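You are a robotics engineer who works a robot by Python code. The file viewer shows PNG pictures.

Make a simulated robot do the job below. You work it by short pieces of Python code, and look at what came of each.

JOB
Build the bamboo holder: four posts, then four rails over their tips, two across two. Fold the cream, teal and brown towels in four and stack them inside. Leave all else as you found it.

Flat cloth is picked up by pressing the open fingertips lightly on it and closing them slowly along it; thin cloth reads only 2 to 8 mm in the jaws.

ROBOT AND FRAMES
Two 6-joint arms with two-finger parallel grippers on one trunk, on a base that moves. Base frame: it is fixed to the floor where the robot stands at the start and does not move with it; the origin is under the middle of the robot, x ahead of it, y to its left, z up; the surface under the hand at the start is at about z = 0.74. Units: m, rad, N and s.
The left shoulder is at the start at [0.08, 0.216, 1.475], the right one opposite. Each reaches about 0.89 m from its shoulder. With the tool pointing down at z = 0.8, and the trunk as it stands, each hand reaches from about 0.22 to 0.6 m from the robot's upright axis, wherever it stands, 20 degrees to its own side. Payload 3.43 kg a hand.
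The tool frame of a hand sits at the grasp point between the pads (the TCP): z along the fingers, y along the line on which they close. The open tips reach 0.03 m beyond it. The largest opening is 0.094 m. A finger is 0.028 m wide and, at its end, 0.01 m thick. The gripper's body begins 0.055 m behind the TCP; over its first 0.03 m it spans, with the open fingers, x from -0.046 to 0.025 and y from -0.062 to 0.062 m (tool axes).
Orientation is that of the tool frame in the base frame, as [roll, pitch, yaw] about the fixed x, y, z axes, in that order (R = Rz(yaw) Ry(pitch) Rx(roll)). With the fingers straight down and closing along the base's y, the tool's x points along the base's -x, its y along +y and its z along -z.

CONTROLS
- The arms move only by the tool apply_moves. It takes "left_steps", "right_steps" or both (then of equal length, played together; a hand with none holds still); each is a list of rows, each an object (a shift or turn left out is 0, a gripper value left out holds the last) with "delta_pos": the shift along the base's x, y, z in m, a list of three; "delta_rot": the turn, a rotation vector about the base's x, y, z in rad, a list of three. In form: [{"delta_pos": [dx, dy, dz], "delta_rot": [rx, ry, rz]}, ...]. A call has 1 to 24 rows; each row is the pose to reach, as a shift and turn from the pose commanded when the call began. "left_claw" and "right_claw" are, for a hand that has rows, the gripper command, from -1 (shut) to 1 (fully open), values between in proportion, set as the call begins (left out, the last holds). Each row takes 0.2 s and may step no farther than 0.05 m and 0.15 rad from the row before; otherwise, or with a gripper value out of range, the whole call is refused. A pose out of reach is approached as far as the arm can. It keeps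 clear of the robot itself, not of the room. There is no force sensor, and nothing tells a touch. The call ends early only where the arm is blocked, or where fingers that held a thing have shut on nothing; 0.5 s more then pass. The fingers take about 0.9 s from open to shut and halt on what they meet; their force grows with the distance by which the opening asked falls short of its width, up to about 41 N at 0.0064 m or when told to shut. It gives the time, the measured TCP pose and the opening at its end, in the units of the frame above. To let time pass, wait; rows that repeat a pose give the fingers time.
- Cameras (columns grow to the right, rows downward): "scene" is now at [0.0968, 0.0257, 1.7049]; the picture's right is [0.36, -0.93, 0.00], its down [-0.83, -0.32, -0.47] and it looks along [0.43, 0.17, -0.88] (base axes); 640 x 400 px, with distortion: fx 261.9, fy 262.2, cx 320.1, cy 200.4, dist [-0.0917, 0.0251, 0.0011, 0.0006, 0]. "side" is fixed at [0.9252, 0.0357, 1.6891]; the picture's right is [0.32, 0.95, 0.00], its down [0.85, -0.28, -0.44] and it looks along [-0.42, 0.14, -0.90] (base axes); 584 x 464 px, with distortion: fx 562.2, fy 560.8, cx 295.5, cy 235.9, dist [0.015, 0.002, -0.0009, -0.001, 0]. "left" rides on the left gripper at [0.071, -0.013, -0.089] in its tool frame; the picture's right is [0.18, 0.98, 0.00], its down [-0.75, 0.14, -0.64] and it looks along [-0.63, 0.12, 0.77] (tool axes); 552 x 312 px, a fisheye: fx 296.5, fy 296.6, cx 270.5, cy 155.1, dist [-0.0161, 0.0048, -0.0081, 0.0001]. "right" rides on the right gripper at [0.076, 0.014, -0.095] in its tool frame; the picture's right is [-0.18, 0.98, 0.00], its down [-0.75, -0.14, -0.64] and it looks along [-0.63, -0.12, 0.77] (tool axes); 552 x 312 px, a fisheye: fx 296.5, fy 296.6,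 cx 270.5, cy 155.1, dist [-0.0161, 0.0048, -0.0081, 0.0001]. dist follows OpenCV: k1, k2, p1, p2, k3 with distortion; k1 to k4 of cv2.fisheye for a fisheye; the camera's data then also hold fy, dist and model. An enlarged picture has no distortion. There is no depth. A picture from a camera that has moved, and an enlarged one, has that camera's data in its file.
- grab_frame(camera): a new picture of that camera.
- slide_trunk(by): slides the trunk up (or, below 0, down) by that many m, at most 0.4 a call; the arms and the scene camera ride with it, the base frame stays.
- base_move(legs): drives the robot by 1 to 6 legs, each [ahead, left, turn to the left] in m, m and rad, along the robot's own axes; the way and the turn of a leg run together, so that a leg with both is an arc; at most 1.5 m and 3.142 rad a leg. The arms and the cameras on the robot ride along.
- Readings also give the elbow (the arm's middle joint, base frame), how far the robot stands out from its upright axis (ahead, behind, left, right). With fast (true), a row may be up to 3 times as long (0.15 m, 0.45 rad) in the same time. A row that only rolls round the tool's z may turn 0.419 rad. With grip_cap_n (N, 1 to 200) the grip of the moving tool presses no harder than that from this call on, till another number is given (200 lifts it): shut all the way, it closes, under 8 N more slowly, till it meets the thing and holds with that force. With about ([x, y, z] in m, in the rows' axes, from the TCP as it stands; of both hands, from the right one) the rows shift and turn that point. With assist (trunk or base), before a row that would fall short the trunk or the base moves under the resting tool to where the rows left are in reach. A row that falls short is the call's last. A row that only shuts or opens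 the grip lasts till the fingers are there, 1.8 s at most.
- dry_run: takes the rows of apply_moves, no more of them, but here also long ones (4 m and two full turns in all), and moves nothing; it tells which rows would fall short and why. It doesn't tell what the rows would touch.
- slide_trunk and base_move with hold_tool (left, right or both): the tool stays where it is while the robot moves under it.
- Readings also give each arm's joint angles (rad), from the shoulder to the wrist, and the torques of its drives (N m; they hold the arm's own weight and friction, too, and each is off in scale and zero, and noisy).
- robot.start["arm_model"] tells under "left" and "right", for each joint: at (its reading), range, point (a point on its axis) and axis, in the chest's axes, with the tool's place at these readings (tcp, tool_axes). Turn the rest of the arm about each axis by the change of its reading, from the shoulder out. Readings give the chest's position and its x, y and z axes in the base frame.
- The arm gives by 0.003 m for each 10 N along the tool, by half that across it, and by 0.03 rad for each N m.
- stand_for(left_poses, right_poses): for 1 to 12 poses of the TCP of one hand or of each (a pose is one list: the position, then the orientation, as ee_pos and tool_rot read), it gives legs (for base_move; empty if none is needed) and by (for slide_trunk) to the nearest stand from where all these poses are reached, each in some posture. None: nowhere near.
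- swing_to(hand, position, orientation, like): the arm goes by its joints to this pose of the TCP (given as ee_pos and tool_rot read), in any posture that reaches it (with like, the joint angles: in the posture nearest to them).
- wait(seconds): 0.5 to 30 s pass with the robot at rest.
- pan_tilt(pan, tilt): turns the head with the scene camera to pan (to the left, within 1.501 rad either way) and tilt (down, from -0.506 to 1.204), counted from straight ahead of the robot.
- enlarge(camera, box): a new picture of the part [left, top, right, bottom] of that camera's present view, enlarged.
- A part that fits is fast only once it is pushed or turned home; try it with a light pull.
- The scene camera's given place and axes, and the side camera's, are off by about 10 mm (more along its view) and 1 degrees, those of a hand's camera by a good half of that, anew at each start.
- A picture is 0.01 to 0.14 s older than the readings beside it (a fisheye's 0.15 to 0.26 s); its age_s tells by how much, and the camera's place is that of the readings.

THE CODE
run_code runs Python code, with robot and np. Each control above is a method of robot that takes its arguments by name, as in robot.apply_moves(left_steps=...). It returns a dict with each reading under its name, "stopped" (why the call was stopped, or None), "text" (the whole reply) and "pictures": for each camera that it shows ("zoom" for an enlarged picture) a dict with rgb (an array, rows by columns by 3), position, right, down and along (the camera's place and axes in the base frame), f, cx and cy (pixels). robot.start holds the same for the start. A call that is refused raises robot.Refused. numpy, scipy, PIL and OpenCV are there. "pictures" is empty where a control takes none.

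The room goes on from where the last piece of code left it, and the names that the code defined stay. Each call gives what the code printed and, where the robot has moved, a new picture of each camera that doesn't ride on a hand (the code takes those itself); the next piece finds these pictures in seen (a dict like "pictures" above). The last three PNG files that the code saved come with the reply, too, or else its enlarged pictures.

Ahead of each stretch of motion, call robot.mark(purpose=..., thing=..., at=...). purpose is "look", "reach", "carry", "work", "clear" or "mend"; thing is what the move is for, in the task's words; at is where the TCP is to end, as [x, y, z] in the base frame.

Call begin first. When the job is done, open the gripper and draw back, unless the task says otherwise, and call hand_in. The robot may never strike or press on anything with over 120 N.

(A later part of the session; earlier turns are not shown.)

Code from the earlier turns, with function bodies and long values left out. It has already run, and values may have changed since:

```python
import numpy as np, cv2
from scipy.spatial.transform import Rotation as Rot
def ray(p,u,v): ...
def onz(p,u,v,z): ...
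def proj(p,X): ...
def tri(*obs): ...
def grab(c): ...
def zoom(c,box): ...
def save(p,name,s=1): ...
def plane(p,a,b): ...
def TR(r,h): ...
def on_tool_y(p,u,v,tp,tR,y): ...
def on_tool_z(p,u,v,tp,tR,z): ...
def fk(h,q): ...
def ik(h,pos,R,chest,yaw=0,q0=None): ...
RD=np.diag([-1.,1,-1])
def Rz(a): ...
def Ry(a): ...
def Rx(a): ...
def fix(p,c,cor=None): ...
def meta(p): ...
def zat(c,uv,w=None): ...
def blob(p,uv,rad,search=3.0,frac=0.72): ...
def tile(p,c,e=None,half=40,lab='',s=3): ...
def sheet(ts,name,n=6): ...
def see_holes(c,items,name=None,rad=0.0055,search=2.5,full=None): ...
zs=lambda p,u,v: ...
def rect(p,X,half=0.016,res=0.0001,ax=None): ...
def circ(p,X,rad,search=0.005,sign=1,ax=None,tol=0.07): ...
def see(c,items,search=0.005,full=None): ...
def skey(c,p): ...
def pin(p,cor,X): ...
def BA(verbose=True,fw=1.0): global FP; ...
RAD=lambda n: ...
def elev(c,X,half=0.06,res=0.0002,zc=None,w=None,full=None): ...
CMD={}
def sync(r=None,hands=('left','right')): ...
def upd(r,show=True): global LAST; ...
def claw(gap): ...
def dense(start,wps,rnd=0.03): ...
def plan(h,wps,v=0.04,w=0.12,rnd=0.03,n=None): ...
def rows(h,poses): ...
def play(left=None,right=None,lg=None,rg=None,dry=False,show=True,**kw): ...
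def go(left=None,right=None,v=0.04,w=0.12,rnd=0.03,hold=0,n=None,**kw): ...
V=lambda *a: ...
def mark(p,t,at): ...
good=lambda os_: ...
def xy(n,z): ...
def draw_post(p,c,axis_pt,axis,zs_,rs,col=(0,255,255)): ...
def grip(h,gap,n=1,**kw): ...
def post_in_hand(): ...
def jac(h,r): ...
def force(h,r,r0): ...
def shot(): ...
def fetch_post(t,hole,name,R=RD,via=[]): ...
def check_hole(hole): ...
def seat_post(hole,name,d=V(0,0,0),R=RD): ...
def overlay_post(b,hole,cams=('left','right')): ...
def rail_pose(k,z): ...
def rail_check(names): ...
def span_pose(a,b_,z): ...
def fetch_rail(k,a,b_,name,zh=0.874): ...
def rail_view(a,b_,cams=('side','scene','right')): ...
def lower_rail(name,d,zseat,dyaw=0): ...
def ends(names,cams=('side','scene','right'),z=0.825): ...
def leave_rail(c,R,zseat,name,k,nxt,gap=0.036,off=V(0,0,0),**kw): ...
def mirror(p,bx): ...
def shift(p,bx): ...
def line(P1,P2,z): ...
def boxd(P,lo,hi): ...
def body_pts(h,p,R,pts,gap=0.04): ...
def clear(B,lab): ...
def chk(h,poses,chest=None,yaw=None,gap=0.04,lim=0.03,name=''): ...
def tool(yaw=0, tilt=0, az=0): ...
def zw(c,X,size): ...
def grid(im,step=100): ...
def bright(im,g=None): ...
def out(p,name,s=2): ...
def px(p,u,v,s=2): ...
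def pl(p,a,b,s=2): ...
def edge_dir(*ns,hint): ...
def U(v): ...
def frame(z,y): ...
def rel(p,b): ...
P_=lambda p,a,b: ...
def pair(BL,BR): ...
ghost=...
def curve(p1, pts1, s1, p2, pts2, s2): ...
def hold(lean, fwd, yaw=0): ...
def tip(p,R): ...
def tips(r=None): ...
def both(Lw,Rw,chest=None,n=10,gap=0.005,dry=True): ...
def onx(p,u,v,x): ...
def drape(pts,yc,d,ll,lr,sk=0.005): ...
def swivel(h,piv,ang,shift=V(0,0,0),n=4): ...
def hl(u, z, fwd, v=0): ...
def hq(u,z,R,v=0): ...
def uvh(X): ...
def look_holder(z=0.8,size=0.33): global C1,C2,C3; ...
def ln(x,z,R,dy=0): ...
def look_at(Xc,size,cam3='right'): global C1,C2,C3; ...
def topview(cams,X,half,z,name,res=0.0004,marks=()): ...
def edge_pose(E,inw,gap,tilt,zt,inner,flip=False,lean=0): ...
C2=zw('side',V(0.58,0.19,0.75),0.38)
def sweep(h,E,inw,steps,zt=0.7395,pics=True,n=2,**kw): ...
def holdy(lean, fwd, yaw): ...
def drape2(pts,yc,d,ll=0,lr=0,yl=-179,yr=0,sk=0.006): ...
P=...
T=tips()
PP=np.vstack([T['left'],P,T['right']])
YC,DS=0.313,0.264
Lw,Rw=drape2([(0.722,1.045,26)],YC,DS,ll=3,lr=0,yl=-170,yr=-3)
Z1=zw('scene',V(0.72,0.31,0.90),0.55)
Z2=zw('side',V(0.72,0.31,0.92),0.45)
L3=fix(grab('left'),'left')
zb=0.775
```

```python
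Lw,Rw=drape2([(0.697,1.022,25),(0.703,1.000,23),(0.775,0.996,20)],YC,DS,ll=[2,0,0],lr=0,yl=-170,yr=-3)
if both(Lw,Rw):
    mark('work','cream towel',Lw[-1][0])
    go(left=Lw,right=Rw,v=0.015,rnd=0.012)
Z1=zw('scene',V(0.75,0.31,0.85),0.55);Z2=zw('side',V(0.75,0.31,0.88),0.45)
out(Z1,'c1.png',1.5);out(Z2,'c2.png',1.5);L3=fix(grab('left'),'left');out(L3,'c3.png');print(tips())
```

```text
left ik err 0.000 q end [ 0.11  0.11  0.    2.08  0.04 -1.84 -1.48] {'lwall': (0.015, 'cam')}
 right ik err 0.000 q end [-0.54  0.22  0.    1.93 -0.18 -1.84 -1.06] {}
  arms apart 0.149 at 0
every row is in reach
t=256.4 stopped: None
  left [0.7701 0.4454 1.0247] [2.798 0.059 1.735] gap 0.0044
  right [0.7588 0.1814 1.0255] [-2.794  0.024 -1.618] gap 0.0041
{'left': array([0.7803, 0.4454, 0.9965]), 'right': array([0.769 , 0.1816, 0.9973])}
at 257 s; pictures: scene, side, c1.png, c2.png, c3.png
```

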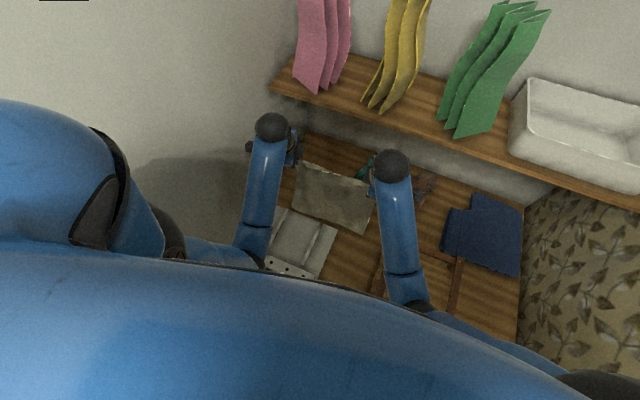

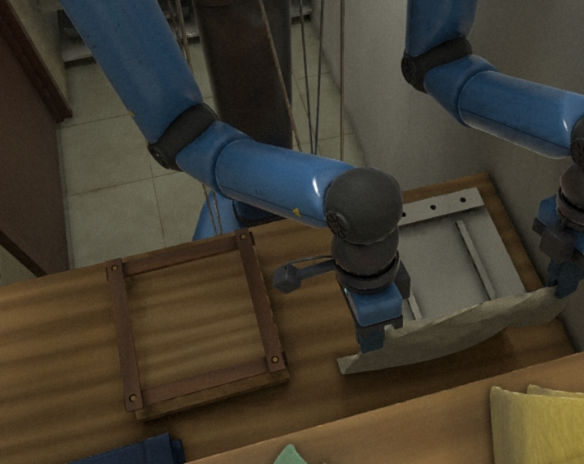

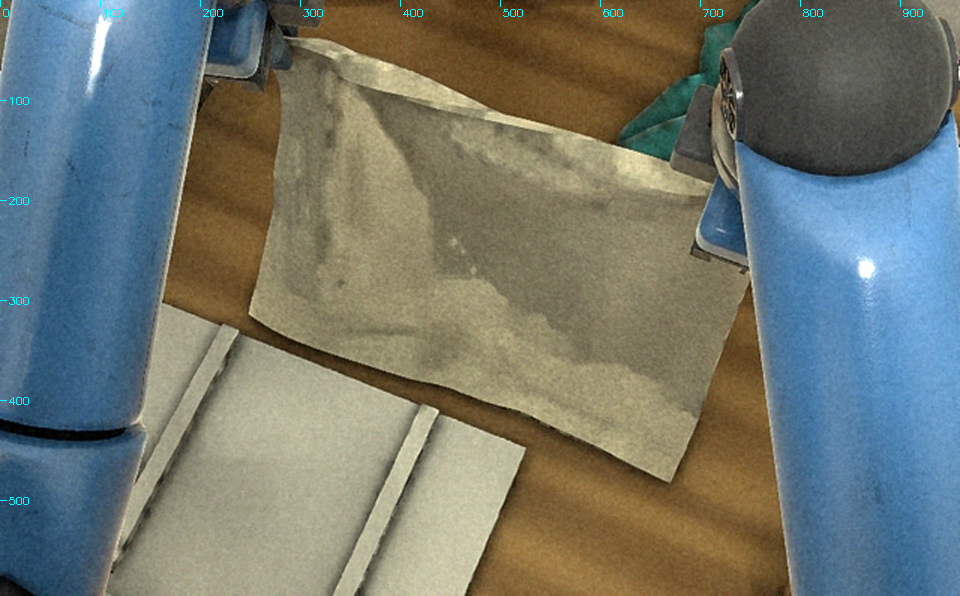

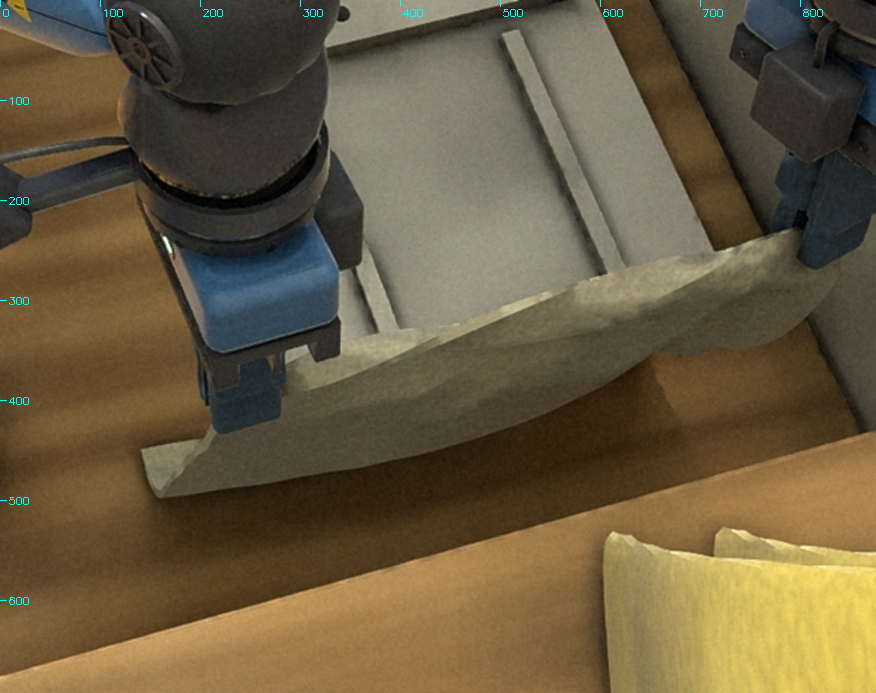

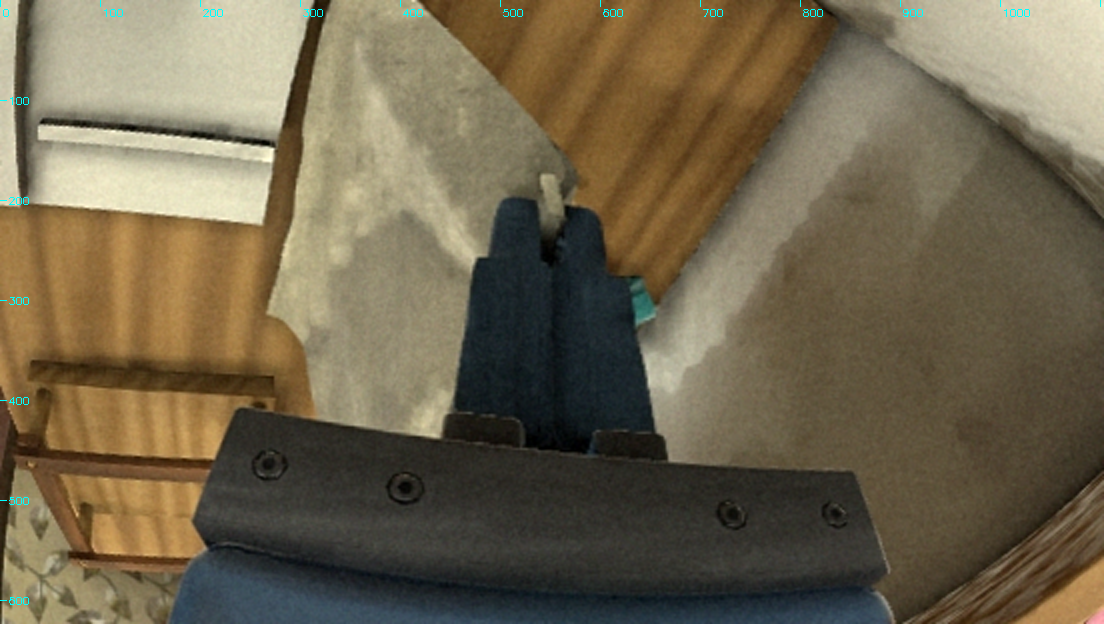

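```python
A=onz(*px(Z1,670,481,1.5),0.745);B=onz(*px(Z1,250,315,1.5),0.745);print(A,B,onz(*px(Z2,141,449,1.5),0.745),np.linalg.norm(A-B))
xh=(A[0]+B[0])/2;sk=(B[0]-A[0])/2*0.9;yc=(A[1]+B[1])/2;print(xh,sk,yc)
pts=[(xh+0.08,0.925,24),(xh+0.155,0.85,25),(xh+0.118,0.858,27),(xh+0.062,0.832,33),(xh+0.032,0.795,38)]
Lw,Rw=drape2(pts,YC,DS,ll=[2,4,4,2,0],lr=[0,0,0,-3,-6],yl=-176,yr=-3,sk=sk)
ok=both(Lw,Rw,n=20)
```

```text
[0.7225 0.1725 0.745 ] [0.7396 0.4625 0.745 ] [0.7219 0.1726 0.745 ] 0.2905893402736711
0.7310576334342049 0.007698597101691663 0.3174966861870083
 left ik err 0.000 q end [ 0.14 -0.18  0.    1.62  0.11 -0.79 -1.68] {'lwall': (0.014, 'cam')}
 right ik err 0.000 q end [-0.71  0.01  0.    1.42 -0.58 -1.05 -0.58] {}
  arms apart 0.133 at 19
every row is in reach
at 257 s; pictures: scene, side
```

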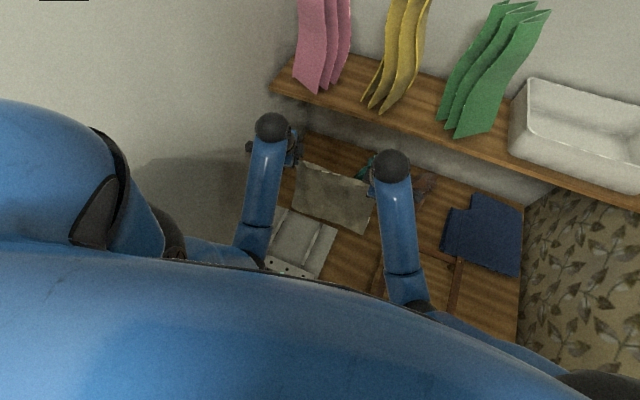

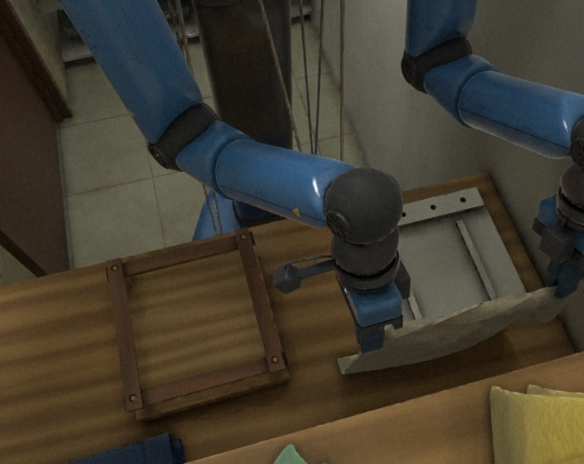

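```python
Lw,Rw=drape2(pts,0.315,DS,ll=[2,4,4,2,0],lr=[0,0,0,-3,-6],yl=-176,yr=-3,sk=sk)
mark('work','cream towel',Lw[-1][0])
go(left=Lw,right=Rw,v=0.022,rnd=0.02)
Z1=zw('scene',V(0.79,0.31,0.76),0.55);Z2=zw('side',V(0.79,0.31,0.76),0.45)
out(Z1,'c1.png',1.5);out(Z2,'c2.png',1.5);L3=fix(grab('left'),'left');R3=fix(grab('right'),'right');save(np.vstack([cv2.resize(bright(p['rgb']),None,fx=2,fy=2) for p in (L3,R3)]),'c3.png');print(tips())
```

```text
t=260.4 stopped: None
  left [0.7519 0.4469 0.8192] [2.484 0.042 1.634] gap 0.0044
  right [0.7364 0.186  0.8184] [-2.475 -0.044 -1.677] gap 0.004
{'left': array([0.7703, 0.4471, 0.7955]), 'right': array([0.7547, 0.183 , 0.7948])}
at 261 s; pictures: scene, side, c1.png, c2.png, c3.png
```

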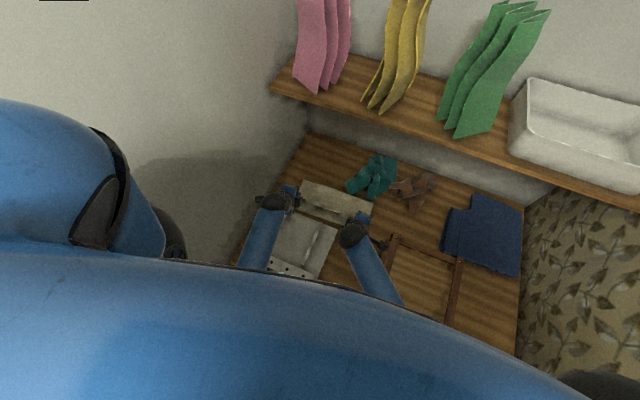

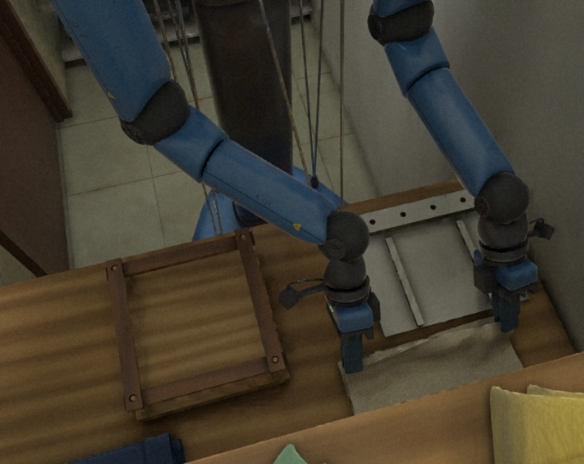

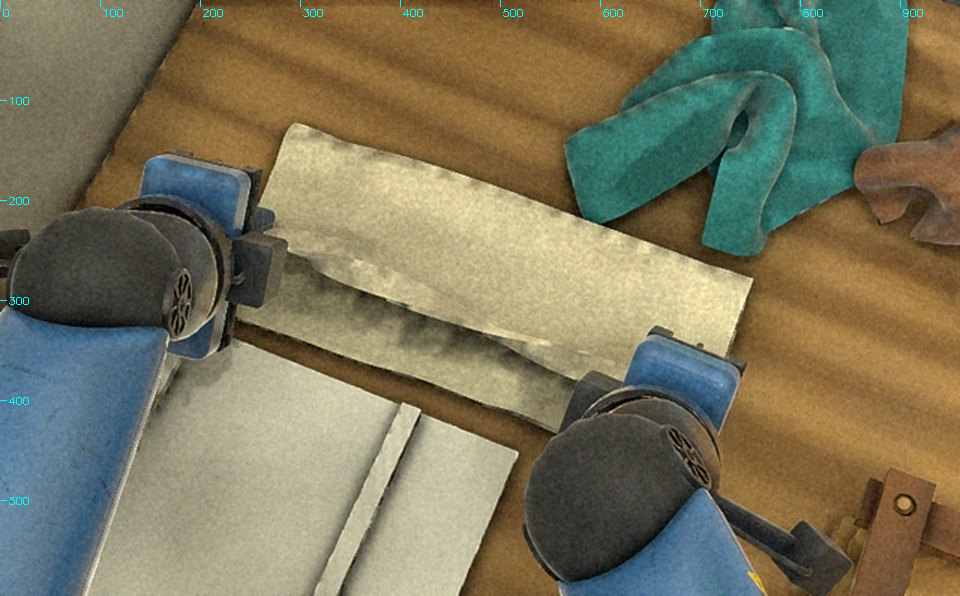

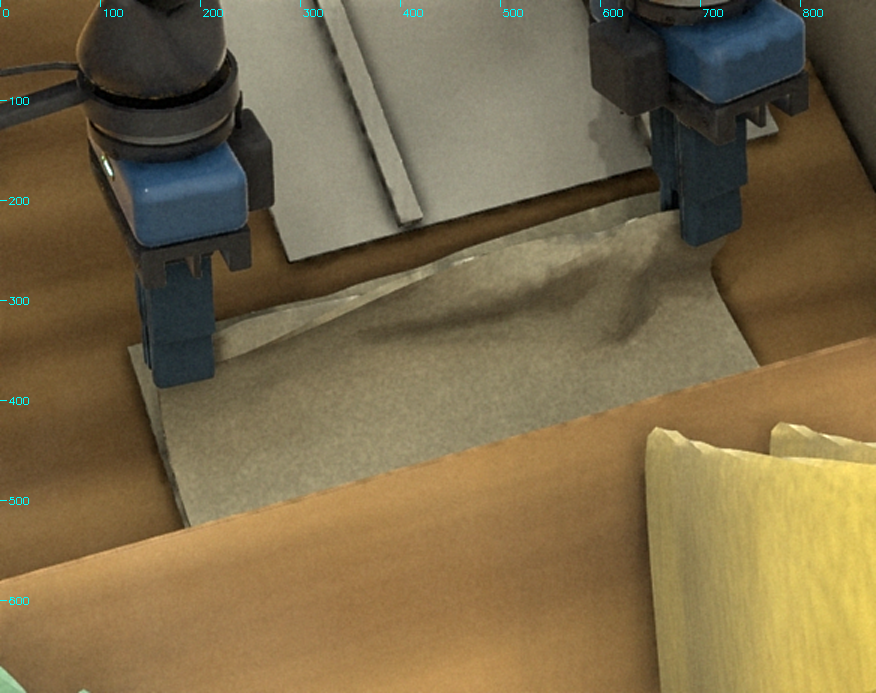

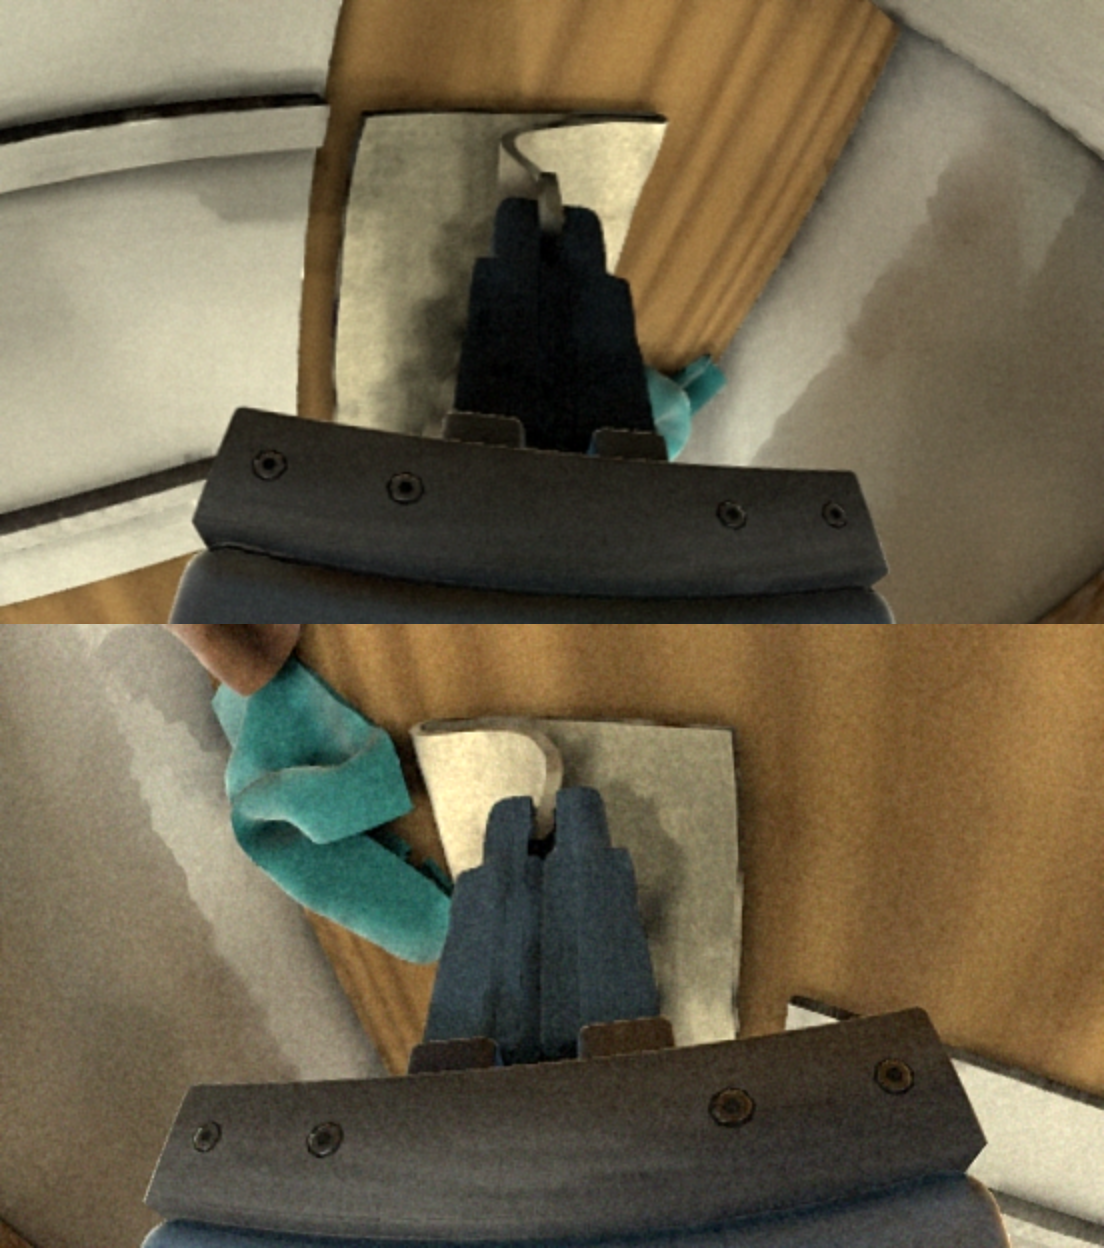

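```python
FL=onz(*px(Z1,296,124,1.5),0.75);FR=onz(*px(Z1,752,278,1.5),0.75)
print(FL,FR,tri(px(Z1,296,124,1.5),px(L3,667,119)),tri(px(Z1,752,278,1.5),px(R3,413,727-624)))
A=onz(*px(R3,733,730-624),0.745);B=onz(*px(L3,364,116),0.745);print(A,B,onz(*px(Z2,128,347,1.5),0.745))
print(np.linalg.norm(FL-B),np.linalg.norm(FR-A))
```

```text
[0.8697 0.459  0.75  ] [0.8623 0.1666 0.75  ] (array([0.8717, 0.4598, 0.7459]), [0.0004, 0.0004]) (array([0.8641, 0.166 , 0.7472]), [0.0004, 0.0004])
[0.7271 0.1698 0.745 ] [0.7365 0.4655 0.745 ] [0.7283 0.1712 0.745 ]
0.1335032566724968 0.13534944678488903
at 261 s; pictures: none, as the robot has not moved
```

```python
xh=0.7325;sk=0.005
pts=[(xh+0.085,0.835,32),(xh+0.158,0.848,26),(xh+0.13,0.832,28),(xh+0.075,0.80,35),(xh+0.036,0.778,40)]
Lw,Rw=drape2(pts,0.316,DS,ll=[2,4,4,2,0],lr=[-3,0,0,-3,-6],yl=-177,yr=-2,sk=sk)
if both(Lw,Rw,n=20):
    mark('mend','cream towel',Lw[-1][0])
    go(left=Lw,right=Rw,v=0.022,rnd=0.012)
def look2(X,s1=0.55,s2=0.45):
    global Z1,Z2,L3,R3
    Z1=zw('scene',X,s1);Z2=zw('side',X,s2)
    out(Z1,'c1.png',1.5);out(Z2,'c2.png',1.5);L3=fix(grab('left'),'left');R3=fix(grab('right'),'right')
    save(np.vstack([grid(cv2.resize(bright(p['rgb']),None,fx=2,fy=2,interpolation=cv2.INTER_CUBIC)) for p in (L3,R3)]),'c3.png');print(tips())
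look2(V(0.79,0.31,0.76))
```

```text
left ik err 0.000 q end [ 0.15 -0.17  0.    1.54  0.14 -0.68 -1.74] {'lwall': (0.01, 'cam')}
 right ik err 0.000 q end [-0.72  0.04  0.    1.31 -0.65 -0.97 -0.52] {'holder': (0.019, 'cam')}
  arms apart 0.133 at 0
every row is in reach
t=264.0 stopped: None
  left [0.7537 0.4483 0.8008] [2.442 0.033 1.611] gap 0.0044
  right [0.744  0.1874 0.8011] [-2.438 -0.049 -1.665] gap 0.004
{'left': array([0.773 , 0.4483, 0.7779]), 'right': array([0.7632, 0.1845, 0.7783])}
at 264 s; pictures: scene, side, c1.png, c2.png, c3.png
```

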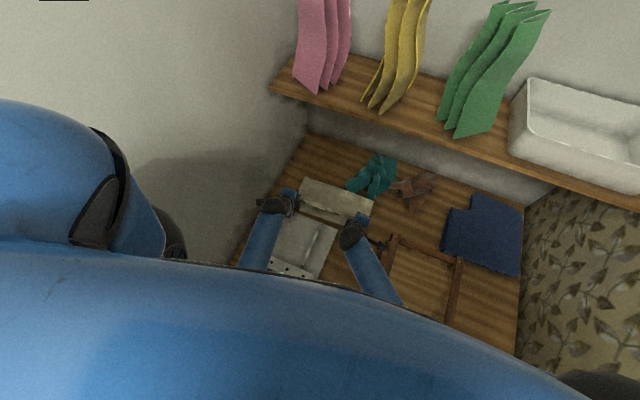

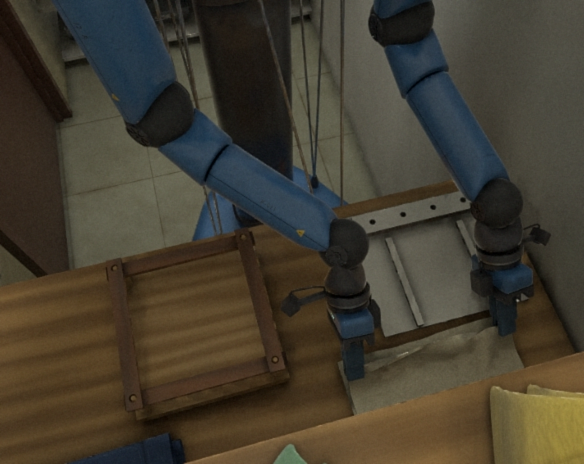

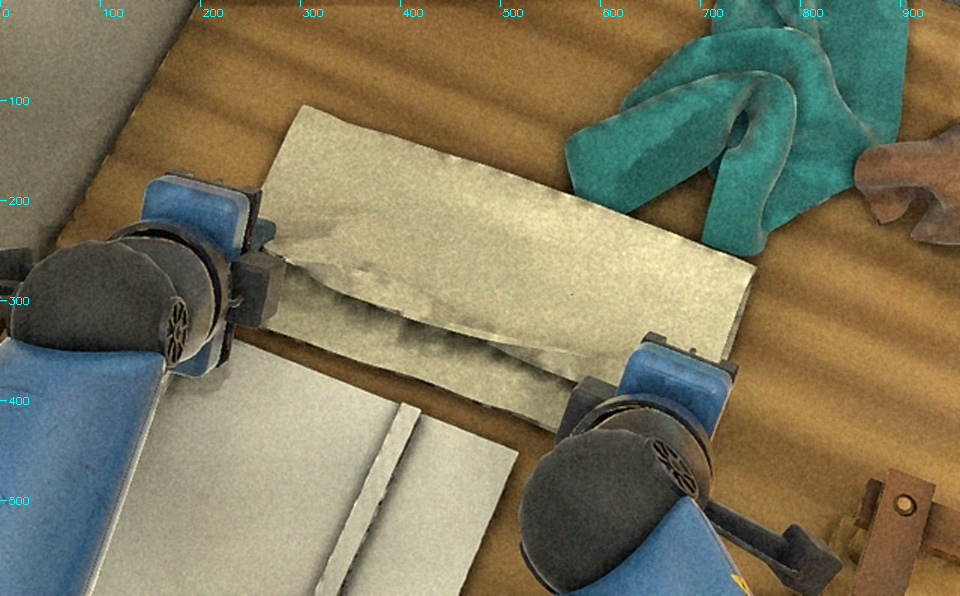

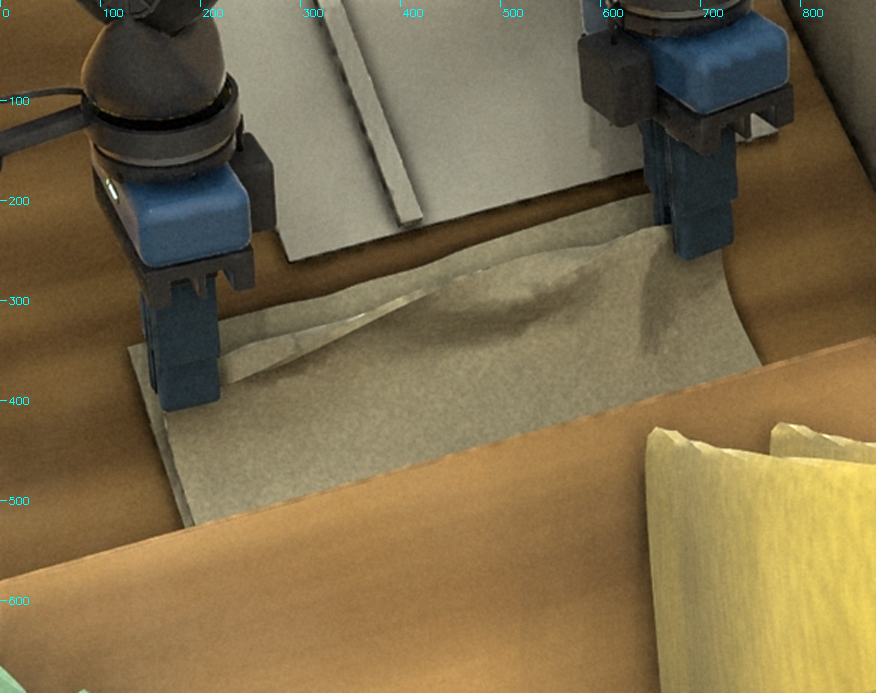

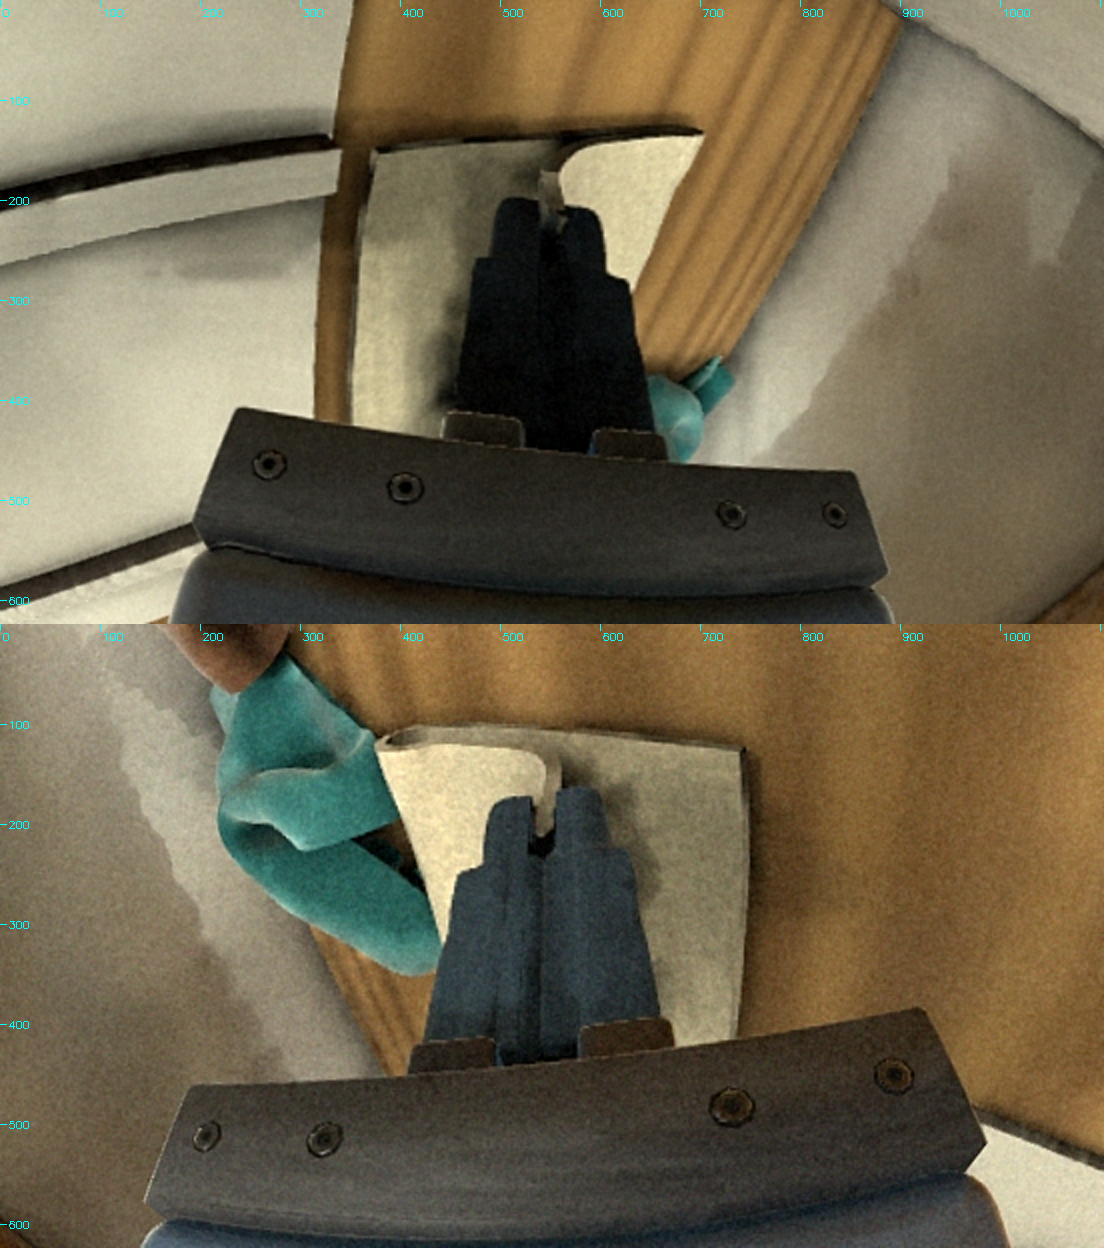

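```python
FL=tri(px(Z1,303,105,1.5),px(L3,703,132))[0];FR=tri(px(Z1,756,265,1.5),px(R3,375,118))[0]
A=onz(*px(R3,743,126),0.745);B=onz(*px(L3,376,154),0.745);print(FL,FR,A,B)
print(np.linalg.norm(FL-B),np.linalg.norm(FR-A))
```

```text
[0.8856 0.4602 0.7467] [0.8682 0.1662 0.7568] [0.7265 0.169  0.745 ] [0.7368 0.4656 0.745 ]
0.1488527816409302 0.14218333675859832
at 264 s; pictures: none, as the robot has not moved
```

```python
Lf=tip((0.760,0.4495,0.767),holdy(0,40,-177));Rf=tip((0.754,0.1825,0.767),holdy(-6,40,-2))
if both([Lf],[Rf],n=2,gap=0.024):
    mark('work','cream towel',Lf[0])
    go(left=[Lf],right=[Rf],n=2,show=False)
    mark('clear','cream towel',Lf[0]-0.04*Lf[1][:,2])
    play(left=[Lf]*2,right=[Rf]*2,lg=0.024,rg=0.024,show=False)
    Lb=(Lf[0]-0.035*Lf[1][:,2]+V(0,0,0.005),Lf[1]);Rb=(Rf[0]-0.035*Rf[1][:,2]+V(0,0,0.008),Rf[1])
    go(left=[Lb],right=[Rb],n=3)
look2(V(0.79,0.31,0.76))
```

```text
left ik err 0.000 q end [ 0.16 -0.2   0.    1.53  0.16 -0.65 -1.77] {'lwall': (0.01, 'cam'), 'table': (0.026, 'finger')}
 right ik err 0.000 q end [-0.73  0.03  0.    1.29 -0.67 -0.95 -0.48] {'holder': (0.012, 'cam'), 'table': (0.026, 'finger')}
  arms apart 0.135 at 0
every row is in reach
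t=267.2 stopped: None
  left [0.7178 0.4497 0.8218] [2.444 0.033 1.611] gap 0.0244
  right [0.7122 0.189  0.8248] [-2.44  -0.051 -1.665] gap 0.024
{'left': array([0.7371, 0.4497, 0.7988]), 'right': array([0.7314, 0.186 , 0.8019])}
at 267 s; pictures: scene, side, c1.png, c2.png, c3.png
```

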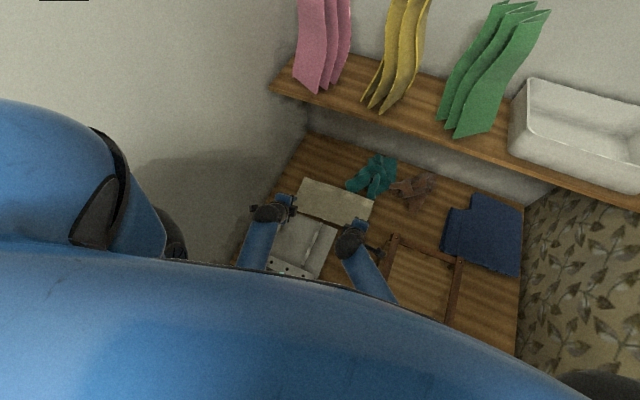

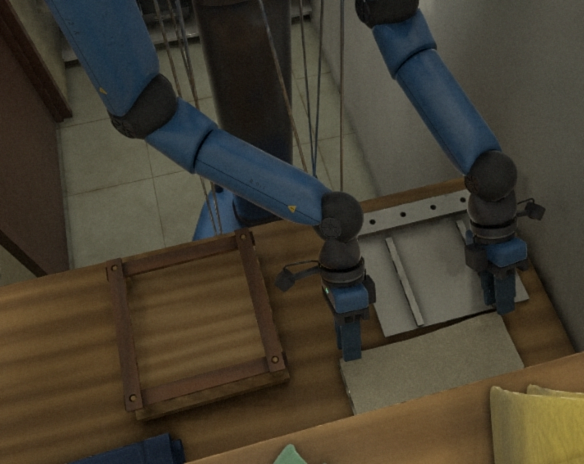

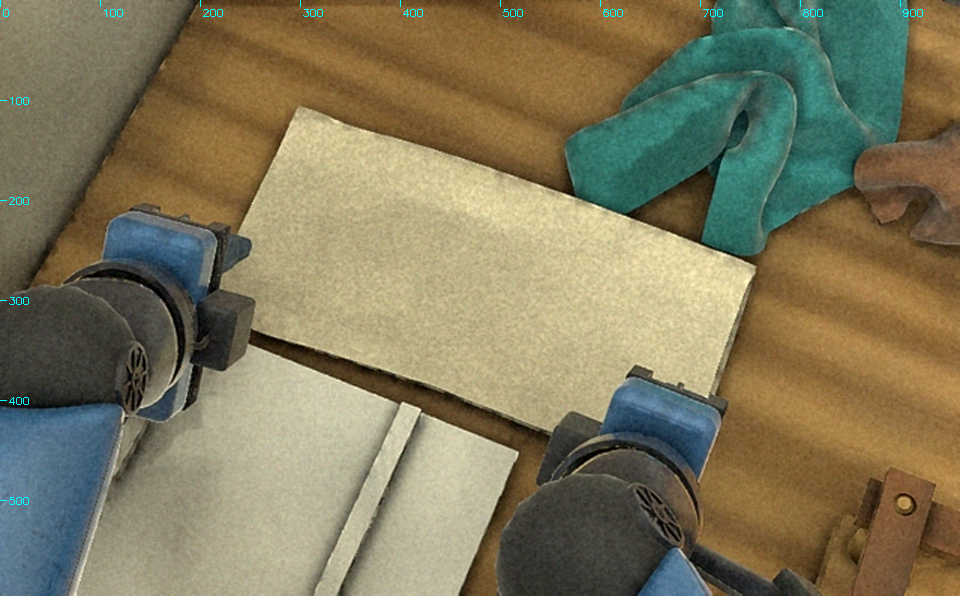

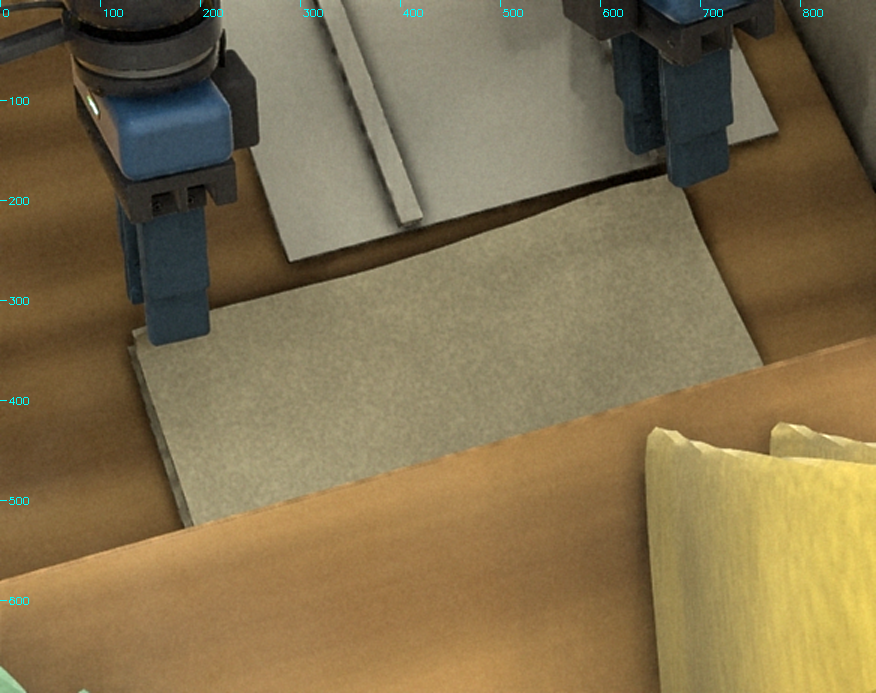

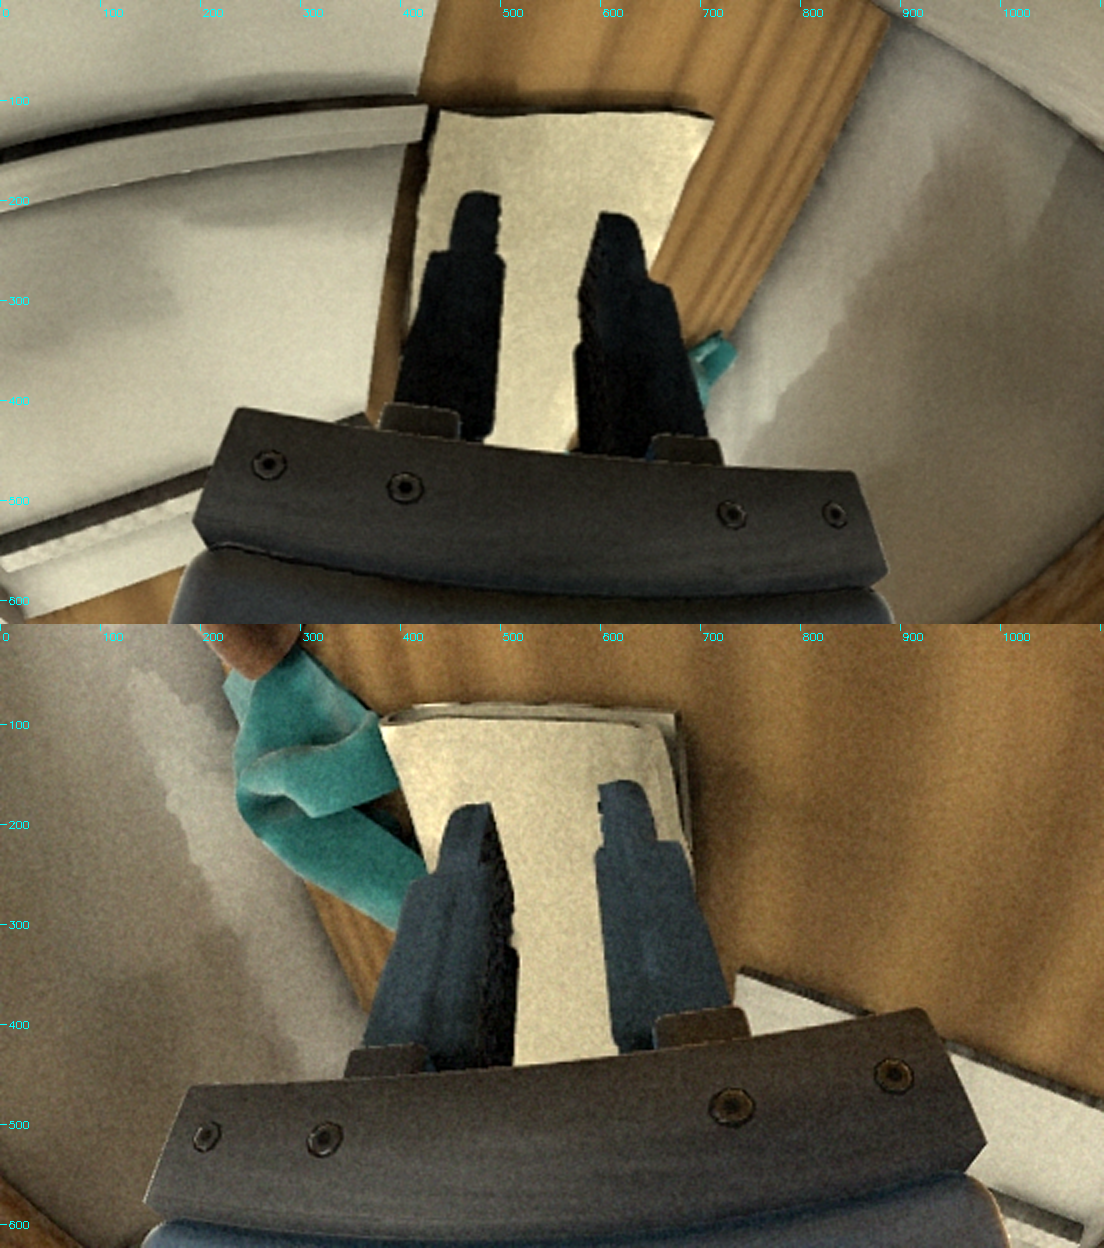

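```python
FL=tri(px(Z1,299,107,1.5),px(L3,714,119))[0];FR=tri(px(Z1,756,265,1.5),px(R3,380,100))[0]
NL=onz(*px(L3,440,112),0.749);NR=onz(*px(R3,680,90),0.745);print(FL,FR,NL,NR)
ML=(FL+NL)/2;MR=(FR+NR)/2;print(ML,MR,np.linalg.norm(ML-MR))
def side(lean,fwd=0,yaw=0):
    # pads facing left and right; tips leaned left by lean and forward by fwd
    return Rz(np.radians(yaw))@Ry(np.radians(-fwd))@Rx(np.radians(lean))@RD
W=[tip((0.803,0.42,0.745),side(-6)),tip((0.80,0.33,0.85),side(10)),tip((0.80,0.2,0.775),side(35)),tip((0.80,0.29,0.745),side(-12)),tip((0.79,0.25,0.90),side(-20,5)),tip((0.66,0.0,0.99),side(-25,15)),tip((0.60,-0.10,0.90),side(-25,10)),tip((0.60,0.0,0.79),side(-20,0))]
for h in ('left','right'):
    for w in W: chk(h,[w],gap=0.02)
keep=dict(CMD)
rw=tip((0.66,-0.24,0.93),tool(60,15,0))
r=robot.dry_run(left_steps=rows('left',[(CMD['left'][0]+V(0,0,0.05),CMD['left'][1])]+W),right_steps=rows('right',[(CMD['right'][0]+V(0,-0.1,0.1),CMD['right'][1])]+[rw]*len(W)));print(r['text'])
```

```text
[0.8787 0.4599 0.7546] [0.8665 0.167  0.7588] [0.7301 0.4681 0.749 ] [0.7254 0.1698 0.745 ]
[0.8044 0.464  0.7518] [0.796  0.1684 0.7519] 0.29570069936723603
 left ik err 0.000 q end [ 0.08  0.35  0.    0.97  0.11 -1.33 -0.1 ] {'table': (0.023, 'finger')}
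 left ik err 0.000 q end [-0.25  0.32  0.    1.35 -0.17 -1.71  0.24] {}
 left ik err 0.031 q end [-0.64  0.79  0.    0.22 -0.48 -1.32  0.82] {'holder': (0.014, 'cam')}
 left ik err 0.000 q end [-0.15  0.36  0.    0.95  0.22 -1.28  0.09] {'table': (0.02, 'finger')}
 left ik err 0.000 q end [-0.18  0.22  0.    1.61  0.33 -1.67  0.23] {}
 left ik err 0.000 q end [-0.87  0.2   0.    1.88  0.09 -1.59  0.84] {}
 left ik err 0.000 q end [-1.08  0.31  0.    1.46  0.06 -1.3   1.04] {}
 left ik err 0.000 q end [-0.91  0.18  0.    1.32  0.22 -1.23  0.87] {'holder': (0.005, 'finger')}
 right ik err 0.083 q end [-0.8   0.84  0.    0.22 -0.08 -0.89  0.83] {'table': (0.023, 'finger')}
 right ik err 0.000 q end [-0.61  0.61  0.    0.87  0.15 -1.39  0.58] {}
 right ik err 0.000 q end [-0.2   0.4   0.    0.86  0.65 -1.21 -0.03] {}
 right ik err 0.037 q end [-0.67  0.8   0.    0.22 -0.18 -1.03  0.75] {'table': (0.02, 'finger')}
 right ik err 0.000 q end [-0.7   0.6   0.    1.02 -0.33 -1.77  0.67] {}
 right ik err 0.004 q end [-0.44 -0.11  0.    2.24 -0.57 -2.01  0.21] {}
 right ik err 0.000 q end [-0.11 -0.37  0.    2.18 -0.45 -1.67  0.06] {}
 right ik err 0.000 q end [-0.39 -0.21  0.    1.75 -0.32 -1.67  0.37] {'holder': (0.005, 'finger')}
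left hand would fall short: row 4, 5, 8, 9 (row 4: the arm is stretched; short by 0.039 m and 0.105 rad; the last pose is in reach with the trunk moved by -0.1 m; with assist the robot looks for a place from which the rows are in reach)
at 267 s; pictures: scene, side
```

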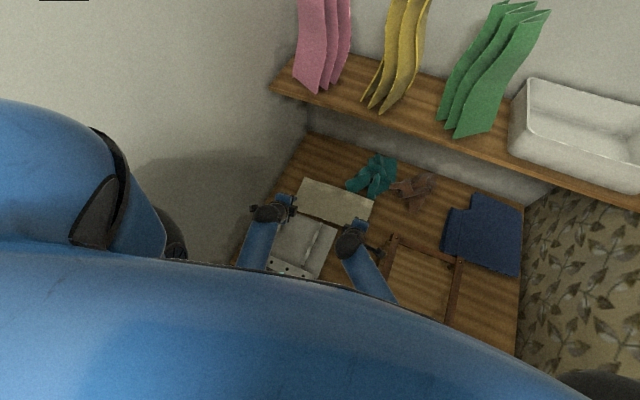

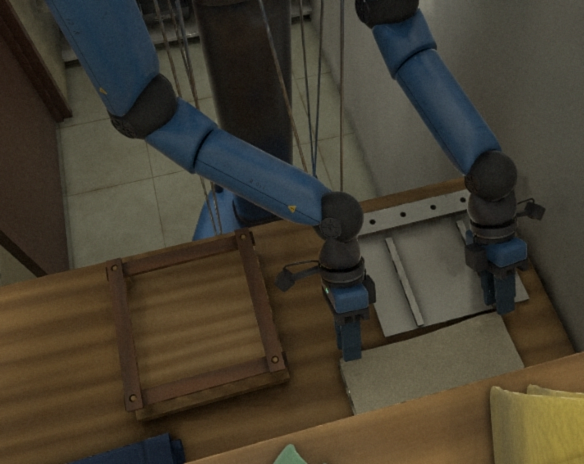

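```python
for cz in (1.36,1.33):
  ch=V(0.266,0.193,cz);print(cz)
  W=[tip((0.803,0.42,0.745),side(-6)),tip((0.80,0.33,0.85),side(10)),tip((0.80,0.2,0.775),side(30)),tip((0.80,0.29,0.745),side(-12)),tip((0.76,0.2,0.95),side(-20,10)),tip((0.64,0.0,0.99),side(-25,20)),tip((0.60,-0.10,0.90),side(-25,10)),tip((0.60,0.0,0.79),side(-20,0))]
  for h in ('left','right'):
    for w in W[(0 if h=='left' else 3):]: chk(h,[w],ch,gap=0.02)
```

```text
1.36
 left ik err 0.000 q end [ 0.09  0.29  0.    1.25  0.1  -1.55 -0.08] {'table': (0.023, 'finger')}
 left ik err 0.000 q end [-0.25  0.33  0.    1.52 -0.18 -1.89  0.2 ] {}
 left ik err 0.000 q end [-0.62  0.72  0.    0.53 -0.42 -1.58  0.69] {'holder': (0.025, 'cam')}
 left ik err 0.000 q end [-0.14  0.3   0.    1.23  0.21 -1.5   0.14] {'table': (0.02, 'finger')}
 left ik err 0.000 q end [-0.32  0.22  0.    1.97  0.29 -1.89  0.43] {}
 left ik err 0.000 q end [-0.94  0.21  0.    2.06 -0.01 -1.72  0.87] {}
 left ik err 0.000 q end [-1.08  0.33  0.    1.61  0.06 -1.48  1.05] {}
 left ik err 0.000 q end [-0.91  0.16  0.    1.54  0.21 -1.42  0.91] {'holder': (0.005, 'finger')}
 right ik err 0.010 q end [-0.68  0.88  0.    0.22 -0.17 -1.2   0.74] {'table': (0.02, 'finger')}
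 right ik err 0.024 q end [-0.69  0.4   0.    1.65 -0.46 -2.01  0.49] {}
 right ik err 0.021 q end [-0.5  -0.18  0.    2.46 -0.64 -2.01  0.2 ] {}
 right ik err 0.000 q end [-0.11 -0.33  0.    2.35 -0.47 -1.86 -0.03] {}
 right ik err 0.000 q end [-0.39 -0.22  0.    1.95 -0.34 -1.85  0.31] {'holder': (0.005, 'finger')}
1.33
 left ik err 0.000 q end [ 0.09  0.29  0.    1.36  0.1  -1.65 -0.07] {'table': (0.023, 'finger')}
 left ik err 0.000 q end [-0.25  0.35  0.    1.59 -0.18 -1.98  0.19] {}
 left ik err 0.000 q end [-0.62  0.65  0.    0.76 -0.42 -1.72  0.62] {'holder': (0.025, 'cam')}
 left ik err 0.000 q end [-0.14  0.29  0.    1.34  0.21 -1.6   0.16] {'table': (0.02, 'finger')}
 left ik err 0.000 q end [-0.32  0.26  0.    2.01  0.3  -1.98  0.46] {}
 left ik err 0.000 q end [-0.94  0.26  0.    2.1  -0.01 -1.81  0.87] {}
 left ik err 0.000 q end [-1.08  0.35  0.    1.67  0.06 -1.56  1.06] {}
 left ik err 0.000 q end [-0.91  0.16  0.    1.62  0.21 -1.51  0.93] {'holder': (0.005, 'finger')}
 right ik err 0.000 q end [-0.68  0.85  0.    0.37 -0.17 -1.35  0.72] {'table': (0.02, 'finger')}
 right ik err 0.039 q end [-0.69  0.4   0.    1.72 -0.49 -2.01  0.45] {}
 right ik err 0.035 q end [-0.51 -0.17  0.    2.52 -0.67 -2.01  0.14] {}
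 right ik err 0.000 q end [-0.11 -0.29  0.    2.42 -0.49 -1.96 -0.09] {}
 right ik err 0.000 q end [-0.39 -0.21  0.    2.03 -0.35 -1.94  0.28] {'holder': (0.005, 'finger')}
at 267 s; pictures: none, as the robot has not moved
```

```python
iL=U(V(-0.05,-1,0));EL=V(0.800,0.4642,0)
GL=edge_pose(EL,iL,0.070,4.7,0.739,0.061,flip=True)
print(Rot.from_matrix(GL[1]).as_euler('xyz',degrees=True),GL[0])
Lw=[(CMD['left'][0]+V(0.01,-0.01,0.05),CMD['left'][1]),(GL[0]+V(0,0,0.10),GL[1])]
Lw=[(GL[0]+V(0,0,0.10),GL[1])]
Rw=[tip((0.70,0.10,0.93),holdy(-3,30,-5)),tip((0.68,-0.20,1.0),tool(70,25,0))]
if both(Lw,Rw,gap=0.07):
    mark('reach','cream towel',GL[0])
    go(left=Lw,right=Rw,lg=0.070,rg=0.046,show=False)
    r=robot.slide_trunk(by=-0.07);upd(r);sync()
    L3=fix(grab('left'),'left');out(ghost(L3,'left',GL[0],GL[1],0.07),'c3.png')
```

```text
[-175.3       0.      177.1376] [0.7988 0.4406 0.7722]
 left ik err 0.000 q end [ 0.11  0.28  0.    1.39  0.08 -1.68 -0.15] {'lwall': (0.015, 'cam')}
 right ik err 0.000 q end [ 0.64 -0.05  0.    2.25  0.27 -1.83 -1.75] {}
  arms apart 0.141 at 0
every row is in reach
t=272.1 stopped: None
  left [0.7988 0.4405 0.8031] [-3.061 -0.004  3.094] gap 0.0705
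  right [ 0.6669 -0.1998  0.958 ] [-2.728  0.148 -1.89 ] gap 0.046
at 272 s; pictures: scene, side, c3.png
```

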